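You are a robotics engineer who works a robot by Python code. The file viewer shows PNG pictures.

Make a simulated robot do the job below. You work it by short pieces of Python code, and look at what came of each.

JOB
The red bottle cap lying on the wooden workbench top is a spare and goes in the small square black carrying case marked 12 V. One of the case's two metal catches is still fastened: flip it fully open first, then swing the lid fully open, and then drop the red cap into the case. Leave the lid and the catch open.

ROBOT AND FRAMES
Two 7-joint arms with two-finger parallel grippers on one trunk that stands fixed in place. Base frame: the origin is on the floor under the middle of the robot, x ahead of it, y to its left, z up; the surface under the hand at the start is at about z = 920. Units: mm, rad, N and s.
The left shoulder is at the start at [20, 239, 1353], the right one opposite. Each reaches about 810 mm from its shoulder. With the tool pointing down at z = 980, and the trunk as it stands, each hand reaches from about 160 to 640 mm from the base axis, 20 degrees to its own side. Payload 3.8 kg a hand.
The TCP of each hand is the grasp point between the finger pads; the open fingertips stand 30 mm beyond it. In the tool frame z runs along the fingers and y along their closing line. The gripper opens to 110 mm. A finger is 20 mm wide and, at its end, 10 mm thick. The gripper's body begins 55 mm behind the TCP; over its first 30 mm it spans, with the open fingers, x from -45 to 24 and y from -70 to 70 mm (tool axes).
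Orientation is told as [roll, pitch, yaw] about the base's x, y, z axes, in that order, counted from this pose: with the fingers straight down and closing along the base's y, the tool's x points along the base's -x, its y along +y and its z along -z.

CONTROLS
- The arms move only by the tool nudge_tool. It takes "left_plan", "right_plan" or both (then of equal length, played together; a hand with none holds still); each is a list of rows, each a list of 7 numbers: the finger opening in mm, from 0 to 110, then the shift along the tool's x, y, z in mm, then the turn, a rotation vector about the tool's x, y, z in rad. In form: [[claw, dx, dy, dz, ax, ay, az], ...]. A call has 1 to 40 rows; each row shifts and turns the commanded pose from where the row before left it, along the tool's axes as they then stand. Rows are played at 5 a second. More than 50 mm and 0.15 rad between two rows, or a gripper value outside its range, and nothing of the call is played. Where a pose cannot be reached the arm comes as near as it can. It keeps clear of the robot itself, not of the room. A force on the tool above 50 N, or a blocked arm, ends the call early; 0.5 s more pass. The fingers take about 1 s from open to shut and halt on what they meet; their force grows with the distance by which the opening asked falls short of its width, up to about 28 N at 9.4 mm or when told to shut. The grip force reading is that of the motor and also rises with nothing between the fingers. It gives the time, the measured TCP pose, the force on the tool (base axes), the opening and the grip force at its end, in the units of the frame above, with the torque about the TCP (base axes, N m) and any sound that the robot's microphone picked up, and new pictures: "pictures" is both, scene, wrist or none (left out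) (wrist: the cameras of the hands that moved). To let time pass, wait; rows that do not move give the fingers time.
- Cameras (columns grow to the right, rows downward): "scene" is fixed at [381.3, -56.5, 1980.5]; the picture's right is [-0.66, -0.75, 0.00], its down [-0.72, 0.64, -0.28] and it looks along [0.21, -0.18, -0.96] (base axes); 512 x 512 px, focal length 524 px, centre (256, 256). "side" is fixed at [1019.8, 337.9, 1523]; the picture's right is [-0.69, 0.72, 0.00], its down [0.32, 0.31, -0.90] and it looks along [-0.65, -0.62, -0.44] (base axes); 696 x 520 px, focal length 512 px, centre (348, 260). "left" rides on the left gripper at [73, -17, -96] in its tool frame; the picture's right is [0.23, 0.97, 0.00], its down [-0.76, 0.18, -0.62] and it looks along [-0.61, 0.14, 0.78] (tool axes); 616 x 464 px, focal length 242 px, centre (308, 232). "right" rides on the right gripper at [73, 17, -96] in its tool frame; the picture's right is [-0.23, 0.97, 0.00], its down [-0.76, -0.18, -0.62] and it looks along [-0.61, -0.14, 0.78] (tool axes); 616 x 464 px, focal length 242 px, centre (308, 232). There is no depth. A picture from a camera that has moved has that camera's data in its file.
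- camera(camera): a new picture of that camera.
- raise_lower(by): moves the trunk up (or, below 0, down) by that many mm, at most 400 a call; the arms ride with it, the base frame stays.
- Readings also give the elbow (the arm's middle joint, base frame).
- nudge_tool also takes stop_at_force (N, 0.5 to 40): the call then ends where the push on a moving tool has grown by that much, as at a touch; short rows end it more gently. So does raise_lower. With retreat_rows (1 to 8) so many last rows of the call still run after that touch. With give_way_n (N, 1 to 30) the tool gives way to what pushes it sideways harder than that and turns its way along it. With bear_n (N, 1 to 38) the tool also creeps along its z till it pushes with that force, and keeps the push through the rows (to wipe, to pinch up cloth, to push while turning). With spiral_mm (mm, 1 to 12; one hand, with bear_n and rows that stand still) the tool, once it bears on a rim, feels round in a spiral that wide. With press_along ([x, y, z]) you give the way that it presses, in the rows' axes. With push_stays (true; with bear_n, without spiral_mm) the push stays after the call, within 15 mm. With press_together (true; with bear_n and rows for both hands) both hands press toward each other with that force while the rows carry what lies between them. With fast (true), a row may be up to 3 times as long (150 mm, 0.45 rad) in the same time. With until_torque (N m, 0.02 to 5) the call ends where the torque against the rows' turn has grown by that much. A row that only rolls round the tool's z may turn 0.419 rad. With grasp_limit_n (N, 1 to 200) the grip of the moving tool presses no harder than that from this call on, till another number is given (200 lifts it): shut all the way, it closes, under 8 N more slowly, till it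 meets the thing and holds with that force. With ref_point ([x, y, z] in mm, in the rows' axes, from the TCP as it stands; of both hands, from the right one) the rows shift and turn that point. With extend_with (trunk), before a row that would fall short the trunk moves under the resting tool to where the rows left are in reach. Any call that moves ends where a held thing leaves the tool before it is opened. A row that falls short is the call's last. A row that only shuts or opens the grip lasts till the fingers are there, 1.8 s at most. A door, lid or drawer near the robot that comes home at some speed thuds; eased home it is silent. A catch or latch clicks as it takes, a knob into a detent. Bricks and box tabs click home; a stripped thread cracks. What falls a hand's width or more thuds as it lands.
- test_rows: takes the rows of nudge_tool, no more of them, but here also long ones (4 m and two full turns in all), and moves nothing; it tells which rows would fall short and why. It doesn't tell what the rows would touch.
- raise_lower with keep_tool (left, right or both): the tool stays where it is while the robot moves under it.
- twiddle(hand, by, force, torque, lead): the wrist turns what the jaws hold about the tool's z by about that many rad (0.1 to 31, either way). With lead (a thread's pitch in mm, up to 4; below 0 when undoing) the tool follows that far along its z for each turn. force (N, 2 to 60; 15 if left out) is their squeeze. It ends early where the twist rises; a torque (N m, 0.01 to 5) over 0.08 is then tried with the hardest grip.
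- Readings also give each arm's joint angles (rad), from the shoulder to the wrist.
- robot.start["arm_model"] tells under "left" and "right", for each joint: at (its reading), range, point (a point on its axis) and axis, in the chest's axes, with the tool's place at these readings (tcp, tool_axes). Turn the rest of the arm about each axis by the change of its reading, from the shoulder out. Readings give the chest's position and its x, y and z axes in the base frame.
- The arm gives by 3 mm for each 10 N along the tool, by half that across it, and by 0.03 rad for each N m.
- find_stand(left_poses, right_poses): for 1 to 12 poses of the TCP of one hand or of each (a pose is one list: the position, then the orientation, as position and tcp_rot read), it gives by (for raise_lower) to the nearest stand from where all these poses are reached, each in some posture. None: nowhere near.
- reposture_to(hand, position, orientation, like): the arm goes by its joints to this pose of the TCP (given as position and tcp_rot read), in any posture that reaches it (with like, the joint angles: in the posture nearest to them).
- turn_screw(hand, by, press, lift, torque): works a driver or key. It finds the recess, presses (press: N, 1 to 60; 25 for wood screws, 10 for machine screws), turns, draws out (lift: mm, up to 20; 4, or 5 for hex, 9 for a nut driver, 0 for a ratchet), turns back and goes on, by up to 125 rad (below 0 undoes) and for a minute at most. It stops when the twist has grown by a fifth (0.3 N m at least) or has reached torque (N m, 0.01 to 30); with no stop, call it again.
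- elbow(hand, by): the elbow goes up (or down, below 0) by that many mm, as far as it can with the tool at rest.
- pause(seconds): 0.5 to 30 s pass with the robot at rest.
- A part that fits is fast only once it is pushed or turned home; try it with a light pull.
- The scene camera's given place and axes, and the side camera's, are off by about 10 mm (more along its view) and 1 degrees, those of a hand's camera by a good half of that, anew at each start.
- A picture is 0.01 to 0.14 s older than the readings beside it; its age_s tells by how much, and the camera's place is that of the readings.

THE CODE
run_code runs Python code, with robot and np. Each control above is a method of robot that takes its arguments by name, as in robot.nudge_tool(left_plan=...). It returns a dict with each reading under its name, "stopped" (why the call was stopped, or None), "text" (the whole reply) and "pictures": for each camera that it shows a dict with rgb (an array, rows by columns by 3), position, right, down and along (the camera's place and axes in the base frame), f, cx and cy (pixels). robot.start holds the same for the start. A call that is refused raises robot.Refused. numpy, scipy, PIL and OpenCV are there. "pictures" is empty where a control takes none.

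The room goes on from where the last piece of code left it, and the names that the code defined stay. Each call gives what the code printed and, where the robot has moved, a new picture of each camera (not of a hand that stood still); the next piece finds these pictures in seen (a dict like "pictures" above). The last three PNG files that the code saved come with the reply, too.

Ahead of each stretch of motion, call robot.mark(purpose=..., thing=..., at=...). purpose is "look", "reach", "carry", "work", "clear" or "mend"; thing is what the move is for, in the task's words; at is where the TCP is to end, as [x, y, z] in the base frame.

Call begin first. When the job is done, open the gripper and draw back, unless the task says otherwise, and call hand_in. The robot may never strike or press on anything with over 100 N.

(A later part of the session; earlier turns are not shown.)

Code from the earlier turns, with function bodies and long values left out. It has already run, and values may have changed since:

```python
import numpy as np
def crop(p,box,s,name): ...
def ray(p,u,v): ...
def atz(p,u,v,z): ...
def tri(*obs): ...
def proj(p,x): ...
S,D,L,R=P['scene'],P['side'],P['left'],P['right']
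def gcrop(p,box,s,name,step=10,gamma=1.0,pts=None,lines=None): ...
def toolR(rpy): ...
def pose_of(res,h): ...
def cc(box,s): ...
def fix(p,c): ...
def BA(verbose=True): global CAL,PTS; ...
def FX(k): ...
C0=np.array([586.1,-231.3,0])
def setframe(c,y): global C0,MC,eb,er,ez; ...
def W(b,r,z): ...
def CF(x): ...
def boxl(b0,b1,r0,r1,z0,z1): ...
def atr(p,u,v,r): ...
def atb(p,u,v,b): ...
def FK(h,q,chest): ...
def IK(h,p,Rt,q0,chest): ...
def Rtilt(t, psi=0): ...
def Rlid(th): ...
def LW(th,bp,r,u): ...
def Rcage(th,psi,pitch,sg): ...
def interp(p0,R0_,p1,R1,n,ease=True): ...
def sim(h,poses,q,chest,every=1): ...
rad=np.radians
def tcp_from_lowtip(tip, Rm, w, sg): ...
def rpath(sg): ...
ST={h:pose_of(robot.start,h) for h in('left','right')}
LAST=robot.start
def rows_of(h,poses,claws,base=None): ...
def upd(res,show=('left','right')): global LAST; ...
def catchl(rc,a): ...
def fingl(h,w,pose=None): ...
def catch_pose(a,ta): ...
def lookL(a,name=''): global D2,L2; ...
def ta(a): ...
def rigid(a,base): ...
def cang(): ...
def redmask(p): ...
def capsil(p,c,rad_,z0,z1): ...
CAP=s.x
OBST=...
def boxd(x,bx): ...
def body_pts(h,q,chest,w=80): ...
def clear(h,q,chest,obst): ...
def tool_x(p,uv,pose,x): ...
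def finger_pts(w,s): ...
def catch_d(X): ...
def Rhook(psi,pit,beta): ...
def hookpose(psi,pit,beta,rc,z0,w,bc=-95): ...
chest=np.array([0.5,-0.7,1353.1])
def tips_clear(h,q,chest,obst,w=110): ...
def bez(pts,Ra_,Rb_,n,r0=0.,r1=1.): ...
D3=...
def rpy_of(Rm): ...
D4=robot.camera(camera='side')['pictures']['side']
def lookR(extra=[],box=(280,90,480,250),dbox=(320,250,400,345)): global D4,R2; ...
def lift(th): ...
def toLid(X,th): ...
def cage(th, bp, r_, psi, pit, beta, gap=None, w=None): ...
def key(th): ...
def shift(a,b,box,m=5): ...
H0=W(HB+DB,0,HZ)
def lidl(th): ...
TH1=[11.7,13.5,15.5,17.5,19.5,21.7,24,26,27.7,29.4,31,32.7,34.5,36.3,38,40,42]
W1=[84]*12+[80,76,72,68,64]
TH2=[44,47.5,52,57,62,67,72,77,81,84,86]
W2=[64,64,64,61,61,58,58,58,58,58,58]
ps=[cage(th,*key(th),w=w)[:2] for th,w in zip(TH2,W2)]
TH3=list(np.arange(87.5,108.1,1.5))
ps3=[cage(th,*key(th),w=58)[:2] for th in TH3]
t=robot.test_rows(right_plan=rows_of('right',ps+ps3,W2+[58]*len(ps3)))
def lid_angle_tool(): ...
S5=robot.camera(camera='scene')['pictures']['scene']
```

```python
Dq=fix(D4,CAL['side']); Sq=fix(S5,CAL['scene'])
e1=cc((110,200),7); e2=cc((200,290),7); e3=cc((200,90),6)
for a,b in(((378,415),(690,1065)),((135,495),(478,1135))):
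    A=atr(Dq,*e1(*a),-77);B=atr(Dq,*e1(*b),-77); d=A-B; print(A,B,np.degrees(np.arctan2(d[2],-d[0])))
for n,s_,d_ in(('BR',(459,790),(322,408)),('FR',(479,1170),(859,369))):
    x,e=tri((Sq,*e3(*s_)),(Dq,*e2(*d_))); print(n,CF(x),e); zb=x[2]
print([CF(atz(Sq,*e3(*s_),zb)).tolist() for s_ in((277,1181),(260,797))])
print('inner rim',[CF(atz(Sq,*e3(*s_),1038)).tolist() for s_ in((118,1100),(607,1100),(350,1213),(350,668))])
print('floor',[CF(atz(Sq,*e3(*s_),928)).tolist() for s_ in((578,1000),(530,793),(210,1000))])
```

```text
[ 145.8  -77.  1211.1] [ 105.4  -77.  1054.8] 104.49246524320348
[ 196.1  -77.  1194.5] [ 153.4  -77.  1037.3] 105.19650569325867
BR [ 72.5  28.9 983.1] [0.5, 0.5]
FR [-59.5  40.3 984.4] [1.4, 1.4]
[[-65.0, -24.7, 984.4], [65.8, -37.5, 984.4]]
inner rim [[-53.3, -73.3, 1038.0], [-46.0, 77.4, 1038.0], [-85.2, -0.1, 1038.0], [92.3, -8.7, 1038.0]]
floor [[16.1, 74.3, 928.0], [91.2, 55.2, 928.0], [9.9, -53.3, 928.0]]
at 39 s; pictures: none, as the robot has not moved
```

```python
p,Rm=ST['right']
pend=W(105,185,1365)
ps=[(p,Rm),(p-3*Rm[:,2],Rm),(p-14*Rm[:,2],Rm),(p-32*Rm[:,2],Rm),(p-54*Rm[:,2],Rm)]
p1=ps[-1][0]
def bez2(pts,Rm,ss):
    out=[]
    for s in ss:
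        c=[np.array(x,float) for x in pts]
        while len(c)>1: c=[a+(b-a)*s for a,b in zip(c[:-1],c[1:])]
        out.append((c[0],Rm))
    return out
ps+=bez2([p1,p1-55*Rm[:,2],pend],Rm,[0.2,0.38,0.54,0.68,0.8,0.9,0.97,1.0])
cl=[68,76,80]+[80]*10
rows=rows_of('right',ps,cl)
t=robot.test_rows(right_plan=rows); print(t['text'],np.abs(np.array(rows)[:,1:]).max(0).round(1))
q=np.array(LAST['right_joint angles'])
for pp,RR in ps: q,e,ea=IK('right',pp,RR,q,chest)
print(q.round(2),e,CF(FK('right',q,chest)[2][3]),clear('right',q,chest-[0,0,140],OBST))
if 'every row' in t['text']:
    robot.mark(purpose='clear',thing='opened lid',at=[float(v) for v in pend])
    r=upd(robot.nudge_tool(right_plan=rows),('right',))
    D5=robot.camera(camera='side')['pictures']['side']
    print('lid shift',shift(D4,D5,(122,240,170,300)))
    print(clear('right',np.array(r['right_joint angles']),chest-[0,0,140],OBST))
```

```text
every row is in reach [25.1 20.5 22.   0.   0.   0. ]
[ 2.03  1.39 -2.04  1.43 -0.02  0.79  1.93] 0.002005001181944649 [-116.1  569.6 1378.1] (54, 'jaws')
t 42.6 stopped None
right tcp [ 103.9  186.  1364.8] z [-0.018 -0.997 -0.078] F(b,r,z) [ 0.6  0.  -0.2] T [ 0.01 -0.02  0.  ] w 79.6 gf 0.0 q [ 2.02  1.4  -2.03  1.44 -0.02  0.78  1.93] elbow [-116.1  568.8 1379. ]
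lid shift (array([0., 0.]), 0.98)
(51, 'jaws')
at 43 s; pictures: scene, right, side
```

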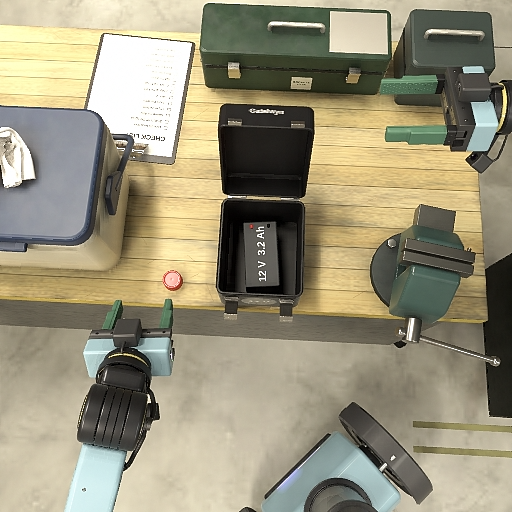

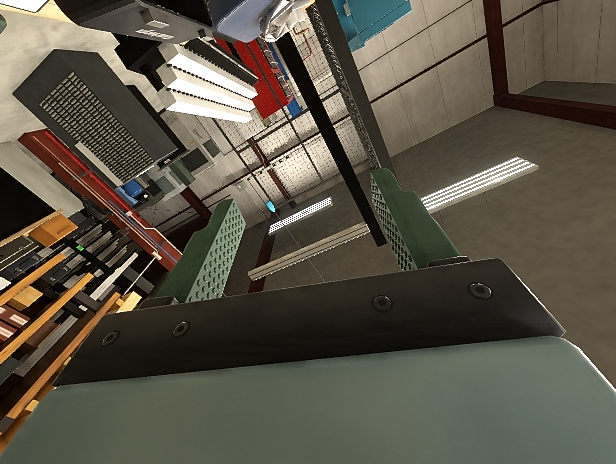

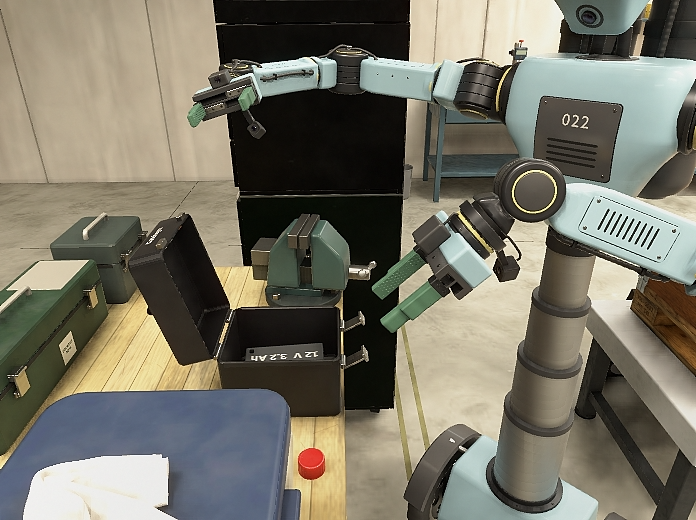

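```python
print('table/crate',[CF(atz(Dq,u,v,z)).tolist() for u,v,z in((590,302,750),(590,302,900),(655,228,1000),(655,228,1150))])
Rc=Rtilt(rad(45),rad(6)); dcap=np.cos(rad(6))*eb-np.sin(rad(6))*er
tipc=W(CAP[0],CAP[1]+0.5,933.5)+6*dcap; pc=tipc-30*Rc[:,2]
Rd=Rtilt(rad(31),rad(0)); 
cap_t=Rc.T@(W(CAP[0],CAP[1]+0.5,932.5)-pc); print('cap in tool',cap_t.round(1))
pd=W(-28,6,984.5+10.5+7)-Rd@cap_t
ch2=chest-[0,0,140]; q=np.array(LAST['left_joint angles'])
for pp,RR in((pc-60*Rc[:,2],Rc),(pc,Rc),(pc+140*ez,Rc),(pd+80*ez,Rd),(pd,Rd)):
    q,e,ea=IK('left',pp,RR,q,ch2); pt=FK('left',q,ch2)[2]
    print(CF(pp),q.round(2),round(e,1),CF(pt[3]),round(np.linalg.norm(pt[5]-pt[1])),clear('left',q,ch2,{'bench':OBST['bench']}),clear('left',q,ch2,{'case':OBST['case'],'catch':[(-138,-90),(-63,66),(1000,1036)]}))
```

```text
table/crate [[-809.2, 540.6, 750.0], [-670.0, 297.6, 900.0], [-903.8, 490.6, 1000.0], [-670.5, 145.3, 1150.0]]
cap in tool [ 4.9 -0.  26.5]
[-106.6 -172.3  997.1] [ 1.15  0.16 -1.11  1.19 -2.28  0.98 -2.9 ] 0.0 [-537.  -161.8 1094.8] 547 (111, 'bench') (38, 'catch')
[ -64.4 -176.8  954.7] [ 1.29  0.01 -1.43  0.8  -1.98  0.69 -2.98] 0.1 [-493.2 -133.3 1127.5] 595 (55, 'bench') (27, 'case')
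[ -64.4 -176.8 1094.7] [ 1.5   0.05 -1.36  0.92 -1.9   0.92 -2.93] 0.0 [-495.2 -152.4 1197.7] 582 (183, 'bench') (83, 'case')
[ -37.4    6.  1107.2] [ 1.61 -0.35 -1.38  0.7  -1.83  1.19 -2.86] 0.0 [-427.8  -41.8 1230.4] 602 (212, 'bench') (94, 'catch')
[ -37.4    6.  1027.2] [ 1.47 -0.33 -1.46  0.73 -1.9   1.08 -2.83] 0.0 [-429.8  -45.5 1187.1] 600 (137, 'bench') (18, 'catch')
at 43 s; pictures: none, as the robot has not moved
```

```python
fs=robot.find_stand(left_poses=[[*map(float,pp),*map(float,rpy_of(RR))] for pp,RR in((pc,Rc),(pd,Rd),(pd+70*ez,Rd))]); print(fs['text'] if isinstance(fs,dict) else fs)
robot.mark(purpose='reach',thing='red bottle cap',at=[float(v) for v in pc])
r=upd(robot.raise_lower(by=-140))
p,Rm=ST['left']
psA=bez([p,pc-70*Rc[:,2],pc],Rm,Rc,9)
psB=bez([pc,pc+np.array(110*ez),W(-60,-120,1130),pd+130*ez,pd+45*ez],Rc,Rd,14,0.1,0.9)+[(pd,Rd)]
t=robot.test_rows(left_plan=rows_of('left',psA+psB,60)); print(t['text'])
```

```text
by: None
t 44.8 stopped None
left tcp [-166.9 -171.8 1067.7] z [ 0.738 -0.051 -0.673] F(b,r,z) [-0.5  0.6 -0.3] T [ 0.02 -0.02 -0.01] w 65.9 gf 0.1 q [ 1.17  0.36 -1.05  1.55 -2.23  1.11 -2.82] elbow [-587.1 -202.2 1106.5]
right tcp [ 104.4  186.5 1225.9] z [-0.024 -0.997 -0.075] F(b,r,z) [-0.7 -0.6 -0.5] T [0.03 0.01 0.01] w 79.6 gf 0.1 q [ 2.04  1.4  -2.06  1.44 -0.01  0.78  1.92] elbow [-118.3  569.7 1241.7]
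every row is in reach
at 45 s; pictures: scene, right, left, side
```

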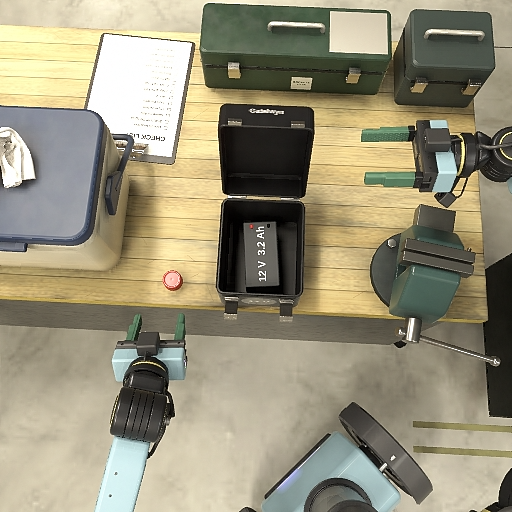

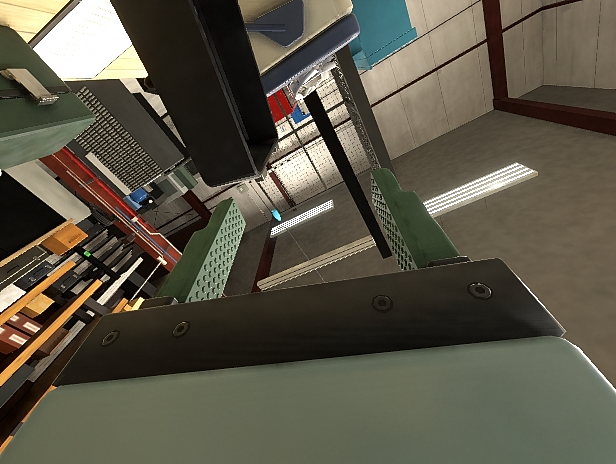

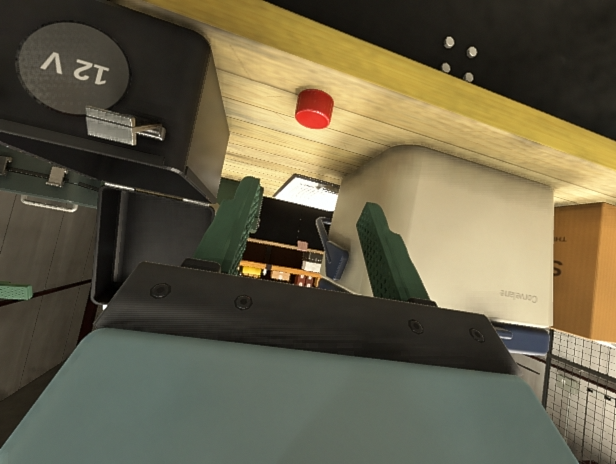

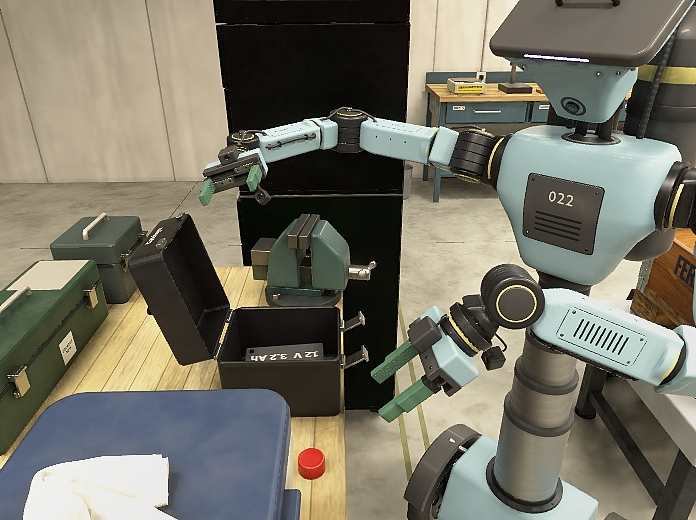

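```python
Lq=fix(seen['left'],CAL['left']); m=redmask(Lq); m[170:]=False; m[:,:280]=False; m[:,350:]=False
ys,xs=np.nonzero(m); sil=capsil(Lq,CAP[:2],*CAP[2:])
print('seen',xs.min(),xs.max()+1,ys.min(),ys.max()+1,'model',sil.min(0).round(1),sil.max(0).round(1))
r=upd(robot.nudge_tool(left_plan=rows_of('left',psA,[66,66,62,62,62,58,58,58,58]),grasp_limit_n=15),('left',))
print('aim',CF(pc))
L2=robot.camera(camera='left')['pictures']['left']; D2=robot.camera(camera='side')['pictures']['side']
gcrop(fix(L2,CAL['left']),(200,120,420,290),5,'a.png',20,0.8)
gcrop(fix(D2,CAL['side']),(270,400,400,510),8,'c.png',10,0.8,lines=fingl('left',58))
```

```text
seen 295 334 89 129 model [293.9  89.3] [332.7 129.9]
t 47.1 stopped None
left tcp [ -62.8 -178.2  953.3] z [ 0.707 -0.074 -0.703] F(b,r,z) [ 0.3  0.3 -0.1] T [-0.01  0.02  0.  ] w 58.1 gf 0.1 q [ 1.26 -0.01 -1.38  0.76 -2.01  0.69 -3.02] elbow [-490.1 -125.4 1124.4]
aim [ -64.4 -176.8  954.7]
at 47 s; pictures: scene, left, side, a.png, c.png
```

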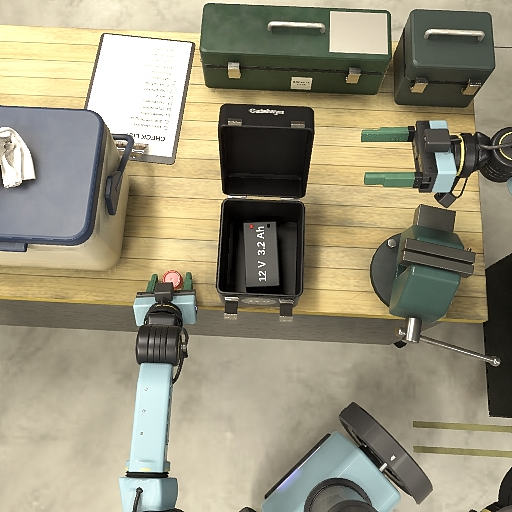

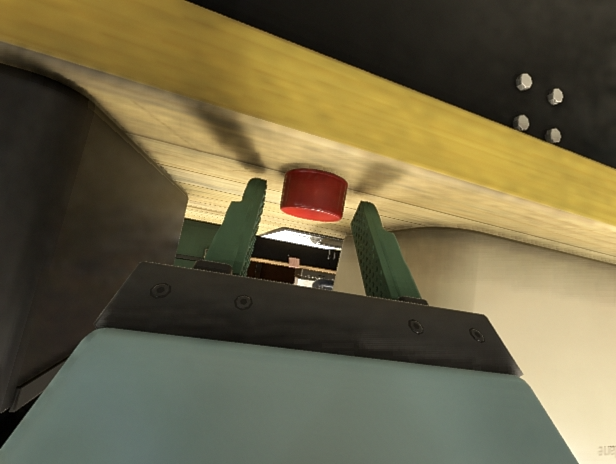

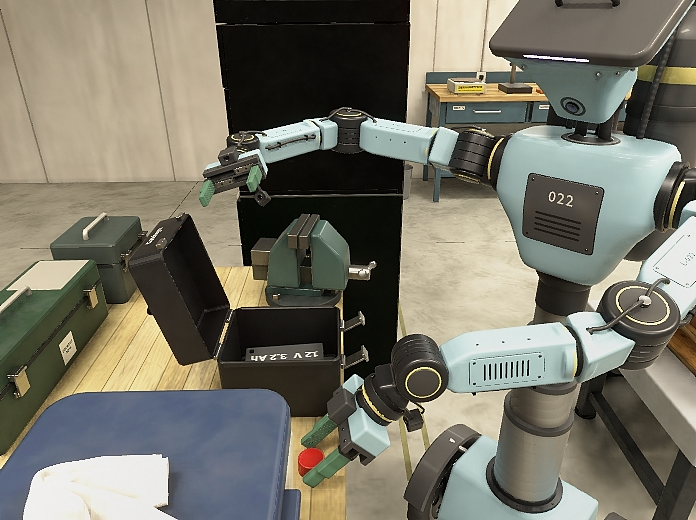

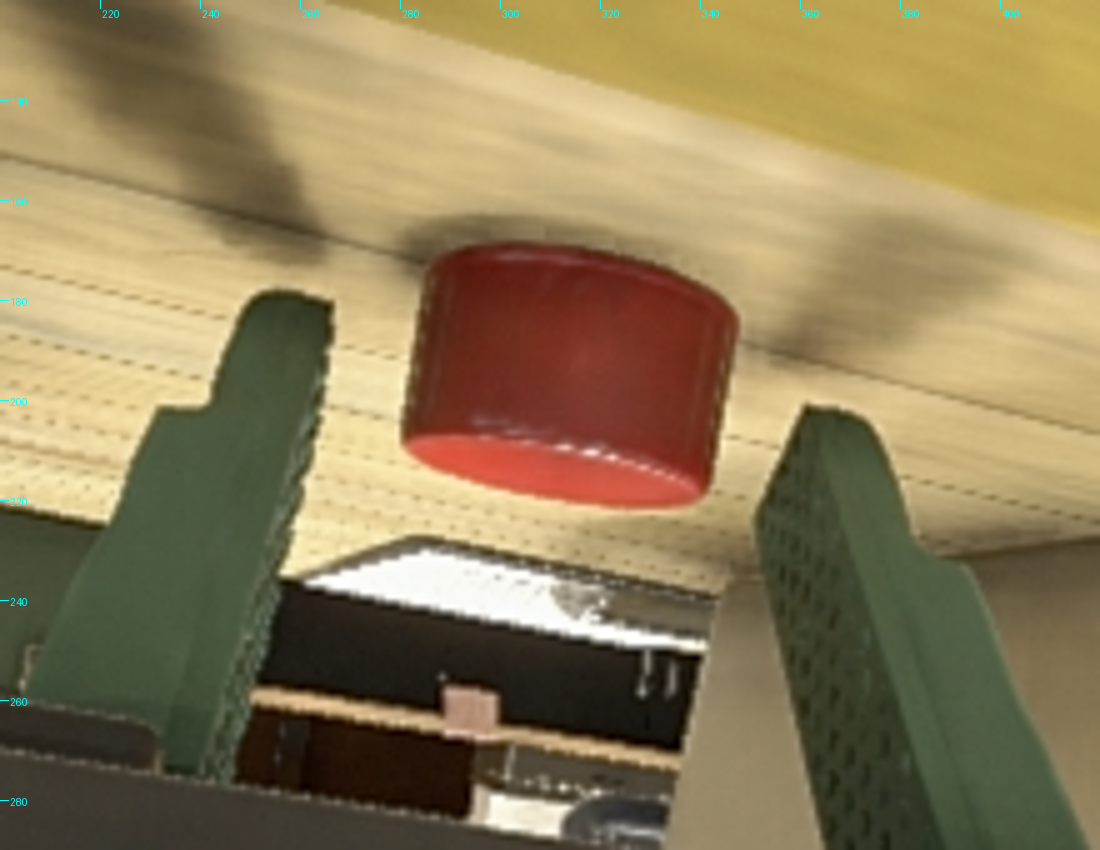

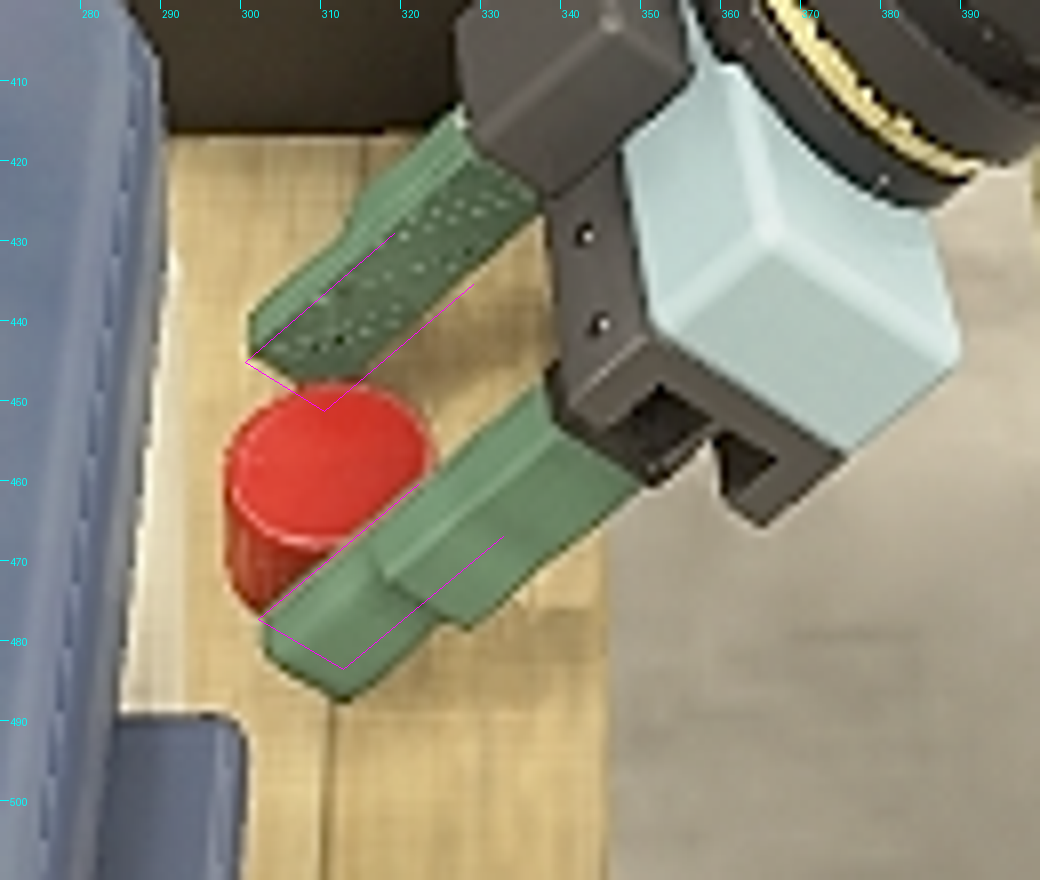

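```python
r=upd(robot.nudge_tool(left_plan=[[0,0,0,0,0,0,0]],grasp_limit_n=15),('left',))
p,Rm=ST['left']
cap_t=Rm.T@(W(CAP[0],CAP[1],932.5)-p); cap_t[1]=0; print('cap in tool',cap_t.round(1))
pd=W(-28,6,984.5+10.5+8)-Rd@cap_t
pab=pd+40*ez
psB=bez([p,p+120*ez,W(-62,-150,1140),pd+150*ez,pab],Rm,Rd,16,0.1,0.9)
WALL={'left':[(-92,95),(-79,-73),(924,1039)],'front':[(-92,-85),(-79,80),(924,1039)],'right':[(-92,95),(74,80),(924,1039)],'catchL':[(-138,-90),(-63,-37),(1000,1036)],'catchR':[(-138,-90),(38,66),(1000,1036)],'lid':[(98,200),(-79,80),(1030,1225)]}
def handclear(pp,RR,w=40,withcap=True):
    pts=[finger_pts(w,1),finger_pts(w,-1),np.array([[x,y,z] for x in(-45,24) for y in np.linspace(-70,70,15) for z in(-55,-85)])]
    X=(pp+np.vstack(pts)@RR.T-C0)@MC; d={k:boxd(X,bx).min() for k,bx in WALL.items()}
    for k,bx in WALL.items():
        d[k]=min(d[k],boxd(CF(pp+RR@np.array([80,-17,-105])),bx)-28)
        if withcap: d[k]=min(d[k],boxd(CF(pp+RR@cap_t),bx)-22)
    k=min(d,key=d.get); return round(d[k]),k
print([handclear(*x) for x in psB+[(pd,Rd)]])
rows=rows_of('left',psB,0); t=robot.test_rows(left_plan=rows); print(t['text'],np.abs(np.array(rows)[:,1:]).max(0).round(1))
if 33<r['left_width']<42 and 'every row' in t['text'] and min(handclear(*x)[0] for x in psB)>12:
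    robot.mark(purpose='carry',thing='red bottle cap',at=[float(v) for v in pd])
    r=upd(robot.nudge_tool(left_plan=rows),('left',)); print('aim',CF(pab))
    D2=robot.camera(camera='side')['pictures']['side']
    gcrop(fix(D2,CAL['side']),(200,220,420,400),6,'c.png',10,0.7)
```

```text
t 48.2 stopped None
left tcp [ -62.8 -177.9  953.3] z [ 0.701 -0.078 -0.709] F(b,r,z) [-0.7  0.4 -0.1] T [0.01 0.01 0.  ] w 38.8 gf 13.1 q [ 1.27 -0.01 -1.38  0.76 -2.01  0.7  -3.02] elbow [-493.1 -125.6 1124.4]
cap in tool [ 5.1  0.  24.3]
[(28, 'left'), (29, 'left'), (28, 'left'), (29, 'left'), (45, 'left'), (43, 'left'), (39, 'left'), (41, 'left'), (44, 'left'), (48, 'left'), (53, 'left'), (56, 'left'), (49, 'front'), (42, 'front'), (37, 'front'), (35, 'front'), (19, 'catchR')]
every row is in reach [17.1 25.2 17.9  0.   0.   0. ]
t 52.0 stopped None
left tcp [ -37.8    6.3 1067.3] z [ 0.521  0.    -0.854] F(b,r,z) [-0.1 -1.2  0. ] T [ 0.01 -0.01 -0.01] w 38.7 gf 13.2 q [ 1.53 -0.33 -1.42  0.74 -1.88  1.13 -2.83] elbow [-427.9  -45.3 1209.1]
aim [ -36.2    6.  1066.4]
at 52 s; pictures: scene, left, side, c.png
```

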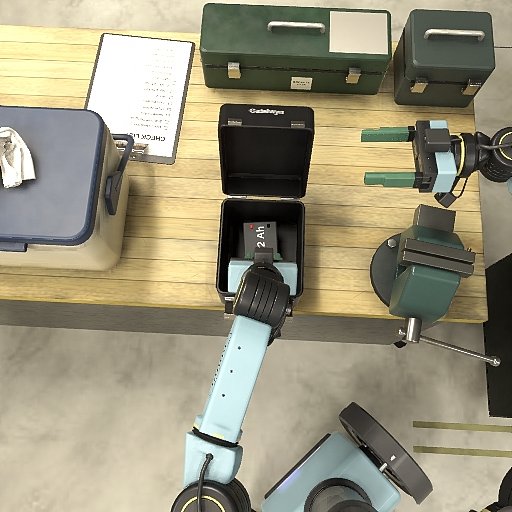

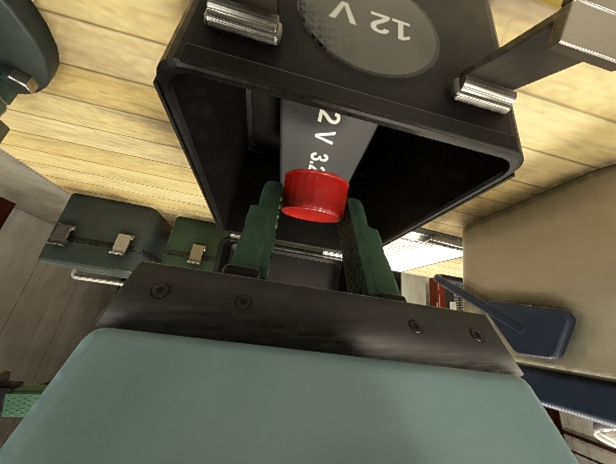

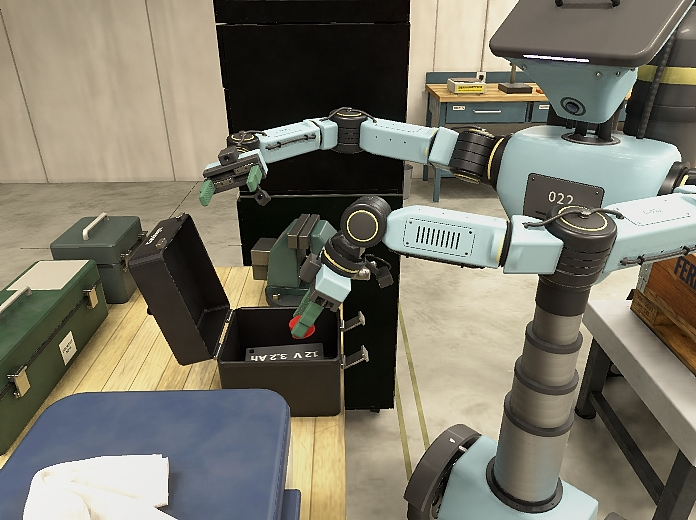

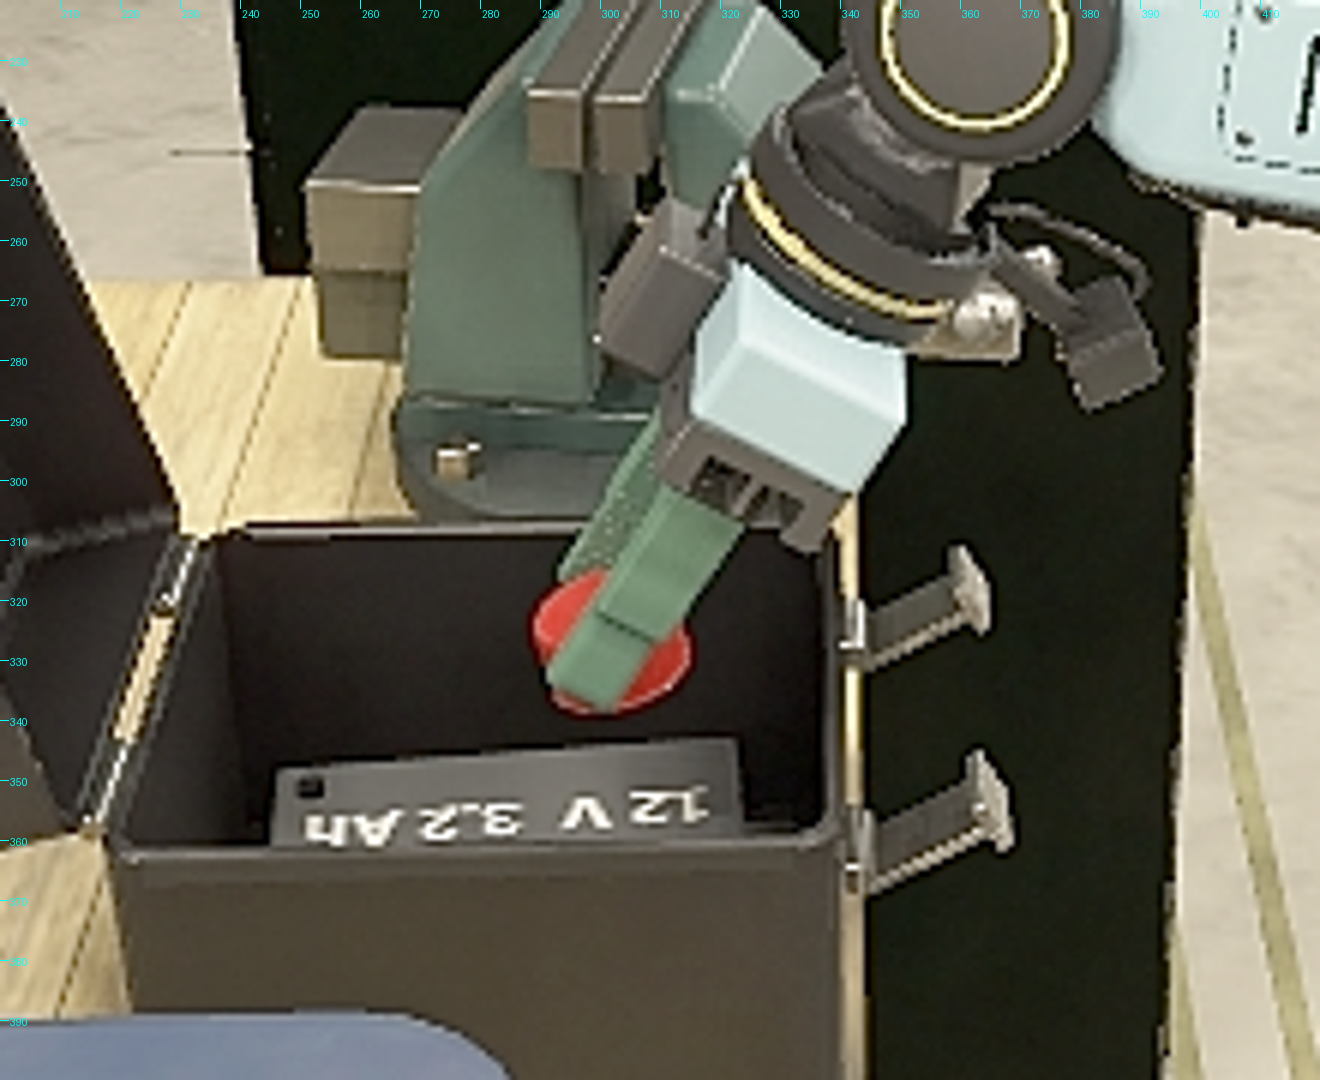

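```python
ps=interp(*ST['left'],pd,Rd,5)
r=upd(robot.nudge_tool(left_plan=rows_of('left',ps,0)),('left',)); print('aim',CF(pd))
if r['stopped'] is None and np.linalg.norm(r['left_wrist_force'])<4:
    p,Rm=ST['left']
    pout=W(-185,-45,1185); Ro=Rtilt(rad(31),rad(4))
    ps=[(p,Rm)]*3+bez([p,p-50*Rm[:,2]+25*ez,W(-100,0,1150),pout],Rm,Ro,10)
    cl=[48,56,58]+[58]*4+[64,72,80,80,80,80]
    rows=rows_of('left',ps,cl); t=robot.test_rows(left_plan=rows); print(t['text'],[handclear(a,b,c,False)[0] for (a,b),c in zip(ps,cl)])
    if 'every row' in t['text']:
        robot.mark(purpose='clear',thing='red bottle cap',at=[float(v) for v in pout])
        r=upd(robot.nudge_tool(left_plan=rows),('left',))
        S6=robot.camera(camera='scene')['pictures']['scene']; D6=robot.camera(camera='side')['pictures']['side']
        gcrop(fix(S6,CAL['scene']),(200,90,330,330),5,'a.png',10,0.6)
        gcrop(fix(D6,CAL['side']),(110,200,390,425),5,'c.png',10,0.6)
```

```text
t 53.5 stopped None
left tcp [ -35.4    5.2 1026.7] z [ 0.514  0.005 -0.858] F(b,r,z) [-0.3 -0.6 -0.1] T [-0.01 -0.03 -0.01] w 38.7 gf 13.1 q [ 1.46 -0.35 -1.45  0.69 -1.89  1.07 -2.87] elbow [-429.9  -38.2 1187.7]
aim [ -36.2    6.  1026.4]
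every row is in reach [20, 20, 20, 23, 25, 32, 33, 48, 70, 90, 104, 118, 128]
t 57.1 stopped None
left tcp [-184.9  -44.6 1185.4] z [ 0.512 -0.033 -0.858] F(b,r,z) [ 0.  -0.7  0.9] T [ 0.   -0.01 -0.04] w 79.9 gf 0.1 q [ 1.7   0.19 -1.31  1.57 -1.78  1.43 -2.47] elbow [-533.3 -181.4 1262.1]
at 57 s; pictures: scene, left, side, a.png, c.png
```

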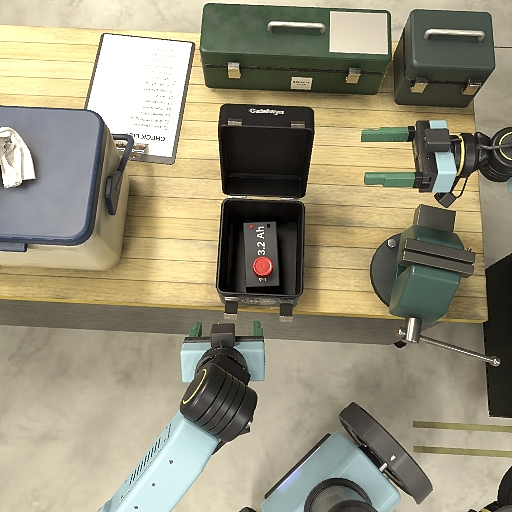

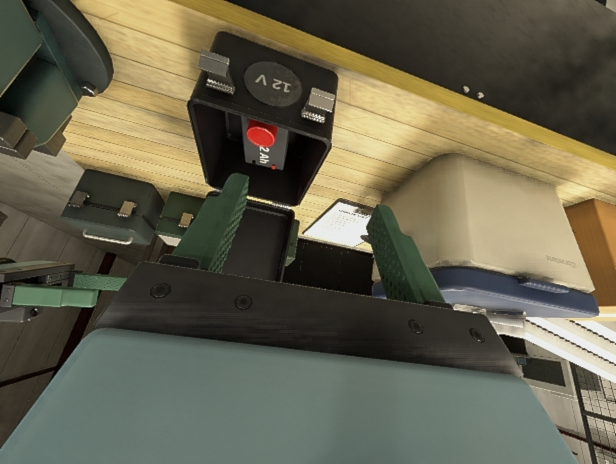

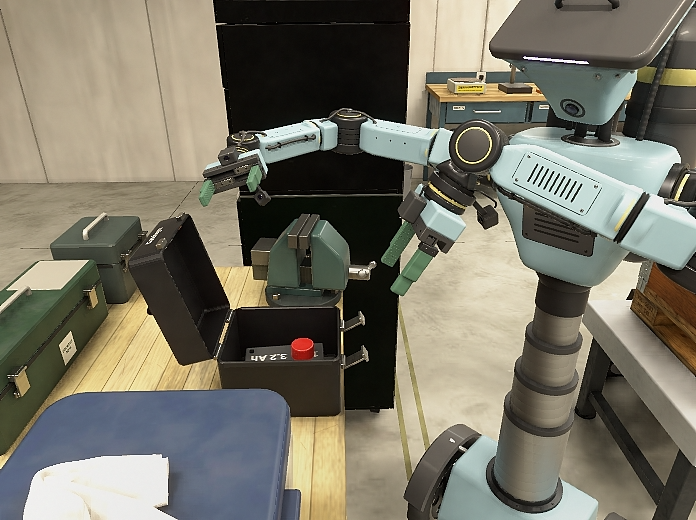

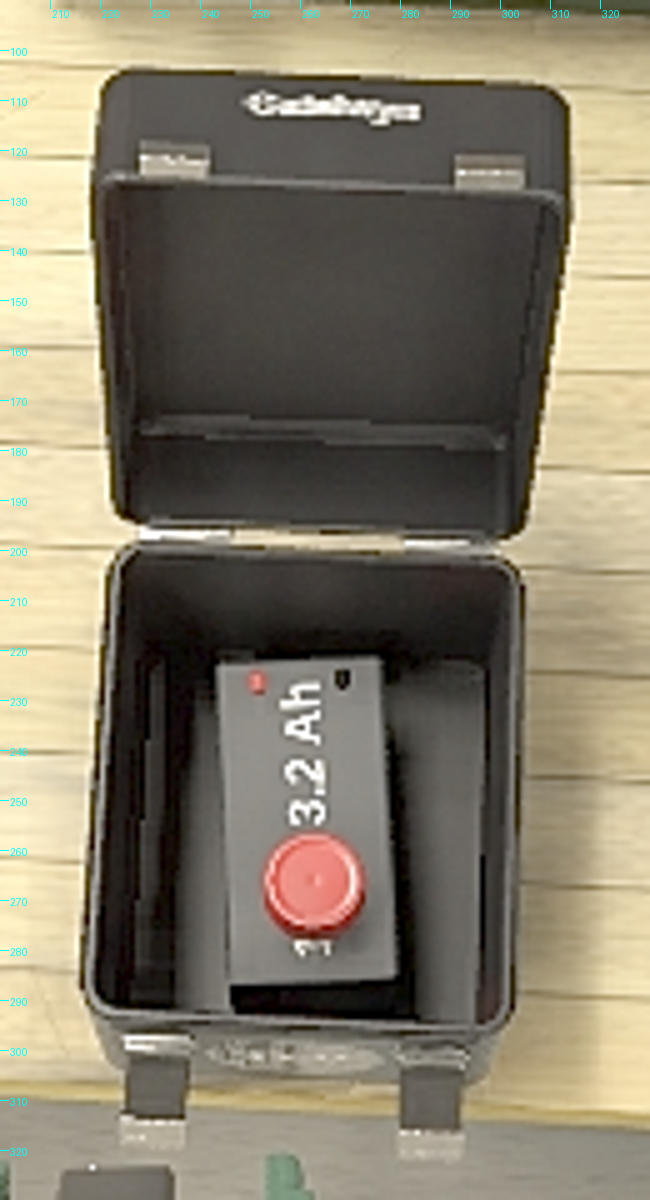

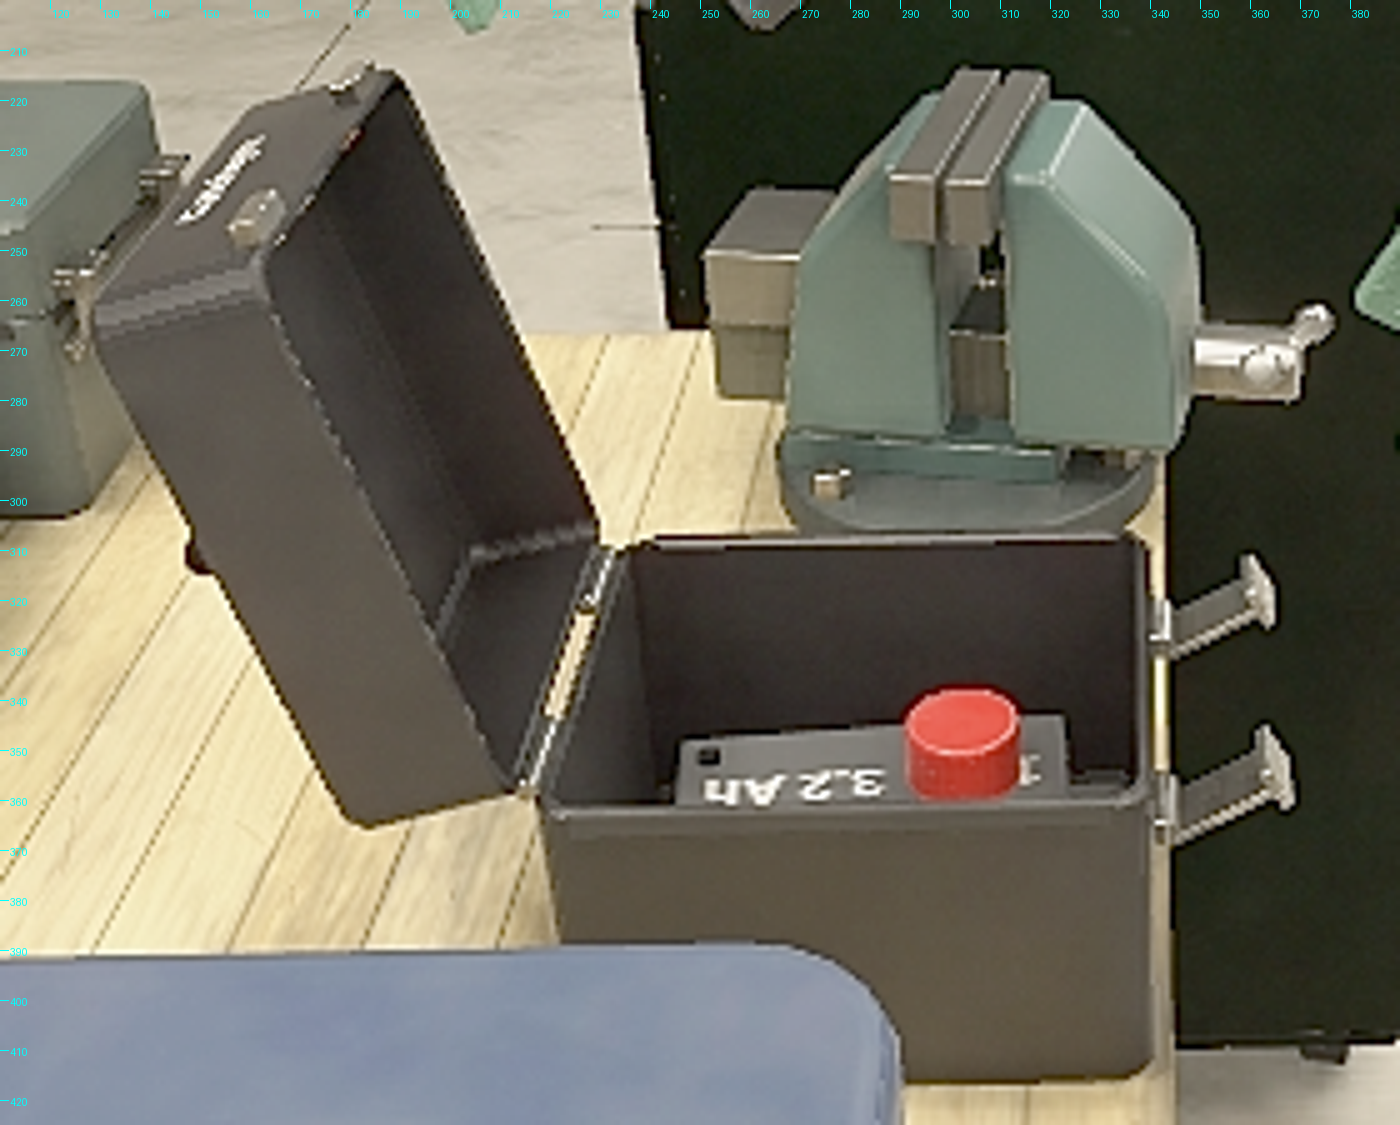

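```python
x,e=tri((fix(S6,CAL['scene']),200+314/5,90+880/5),(fix(D6,CAL['side']),110+962/5,200+722/5)); print('cap top',CF(x),e)
print('lid',shift(D5,D6,(122,240,170,300)),'left catch',shift(D3,D6,(350,342,374,372)),'right catch',shift(D3,D6,(352,309,370,334)),'vise handle',shift(D,D6,(349,258,378,282)))
```

```text
cap top [ -27.6    5.7 1006.2] [0.4, 0.4]
lid (array([0., 0.]), 0.99) left catch (array([-0.6,  0. ]), 0.93) right catch (array([-0.8,  0. ]), 0.95) vise handle (array([0., 0.]), 1.0)
at 57 s; pictures: none, as the robot has not moved
```

Request:
hand_in()

```text
Handed in.
```

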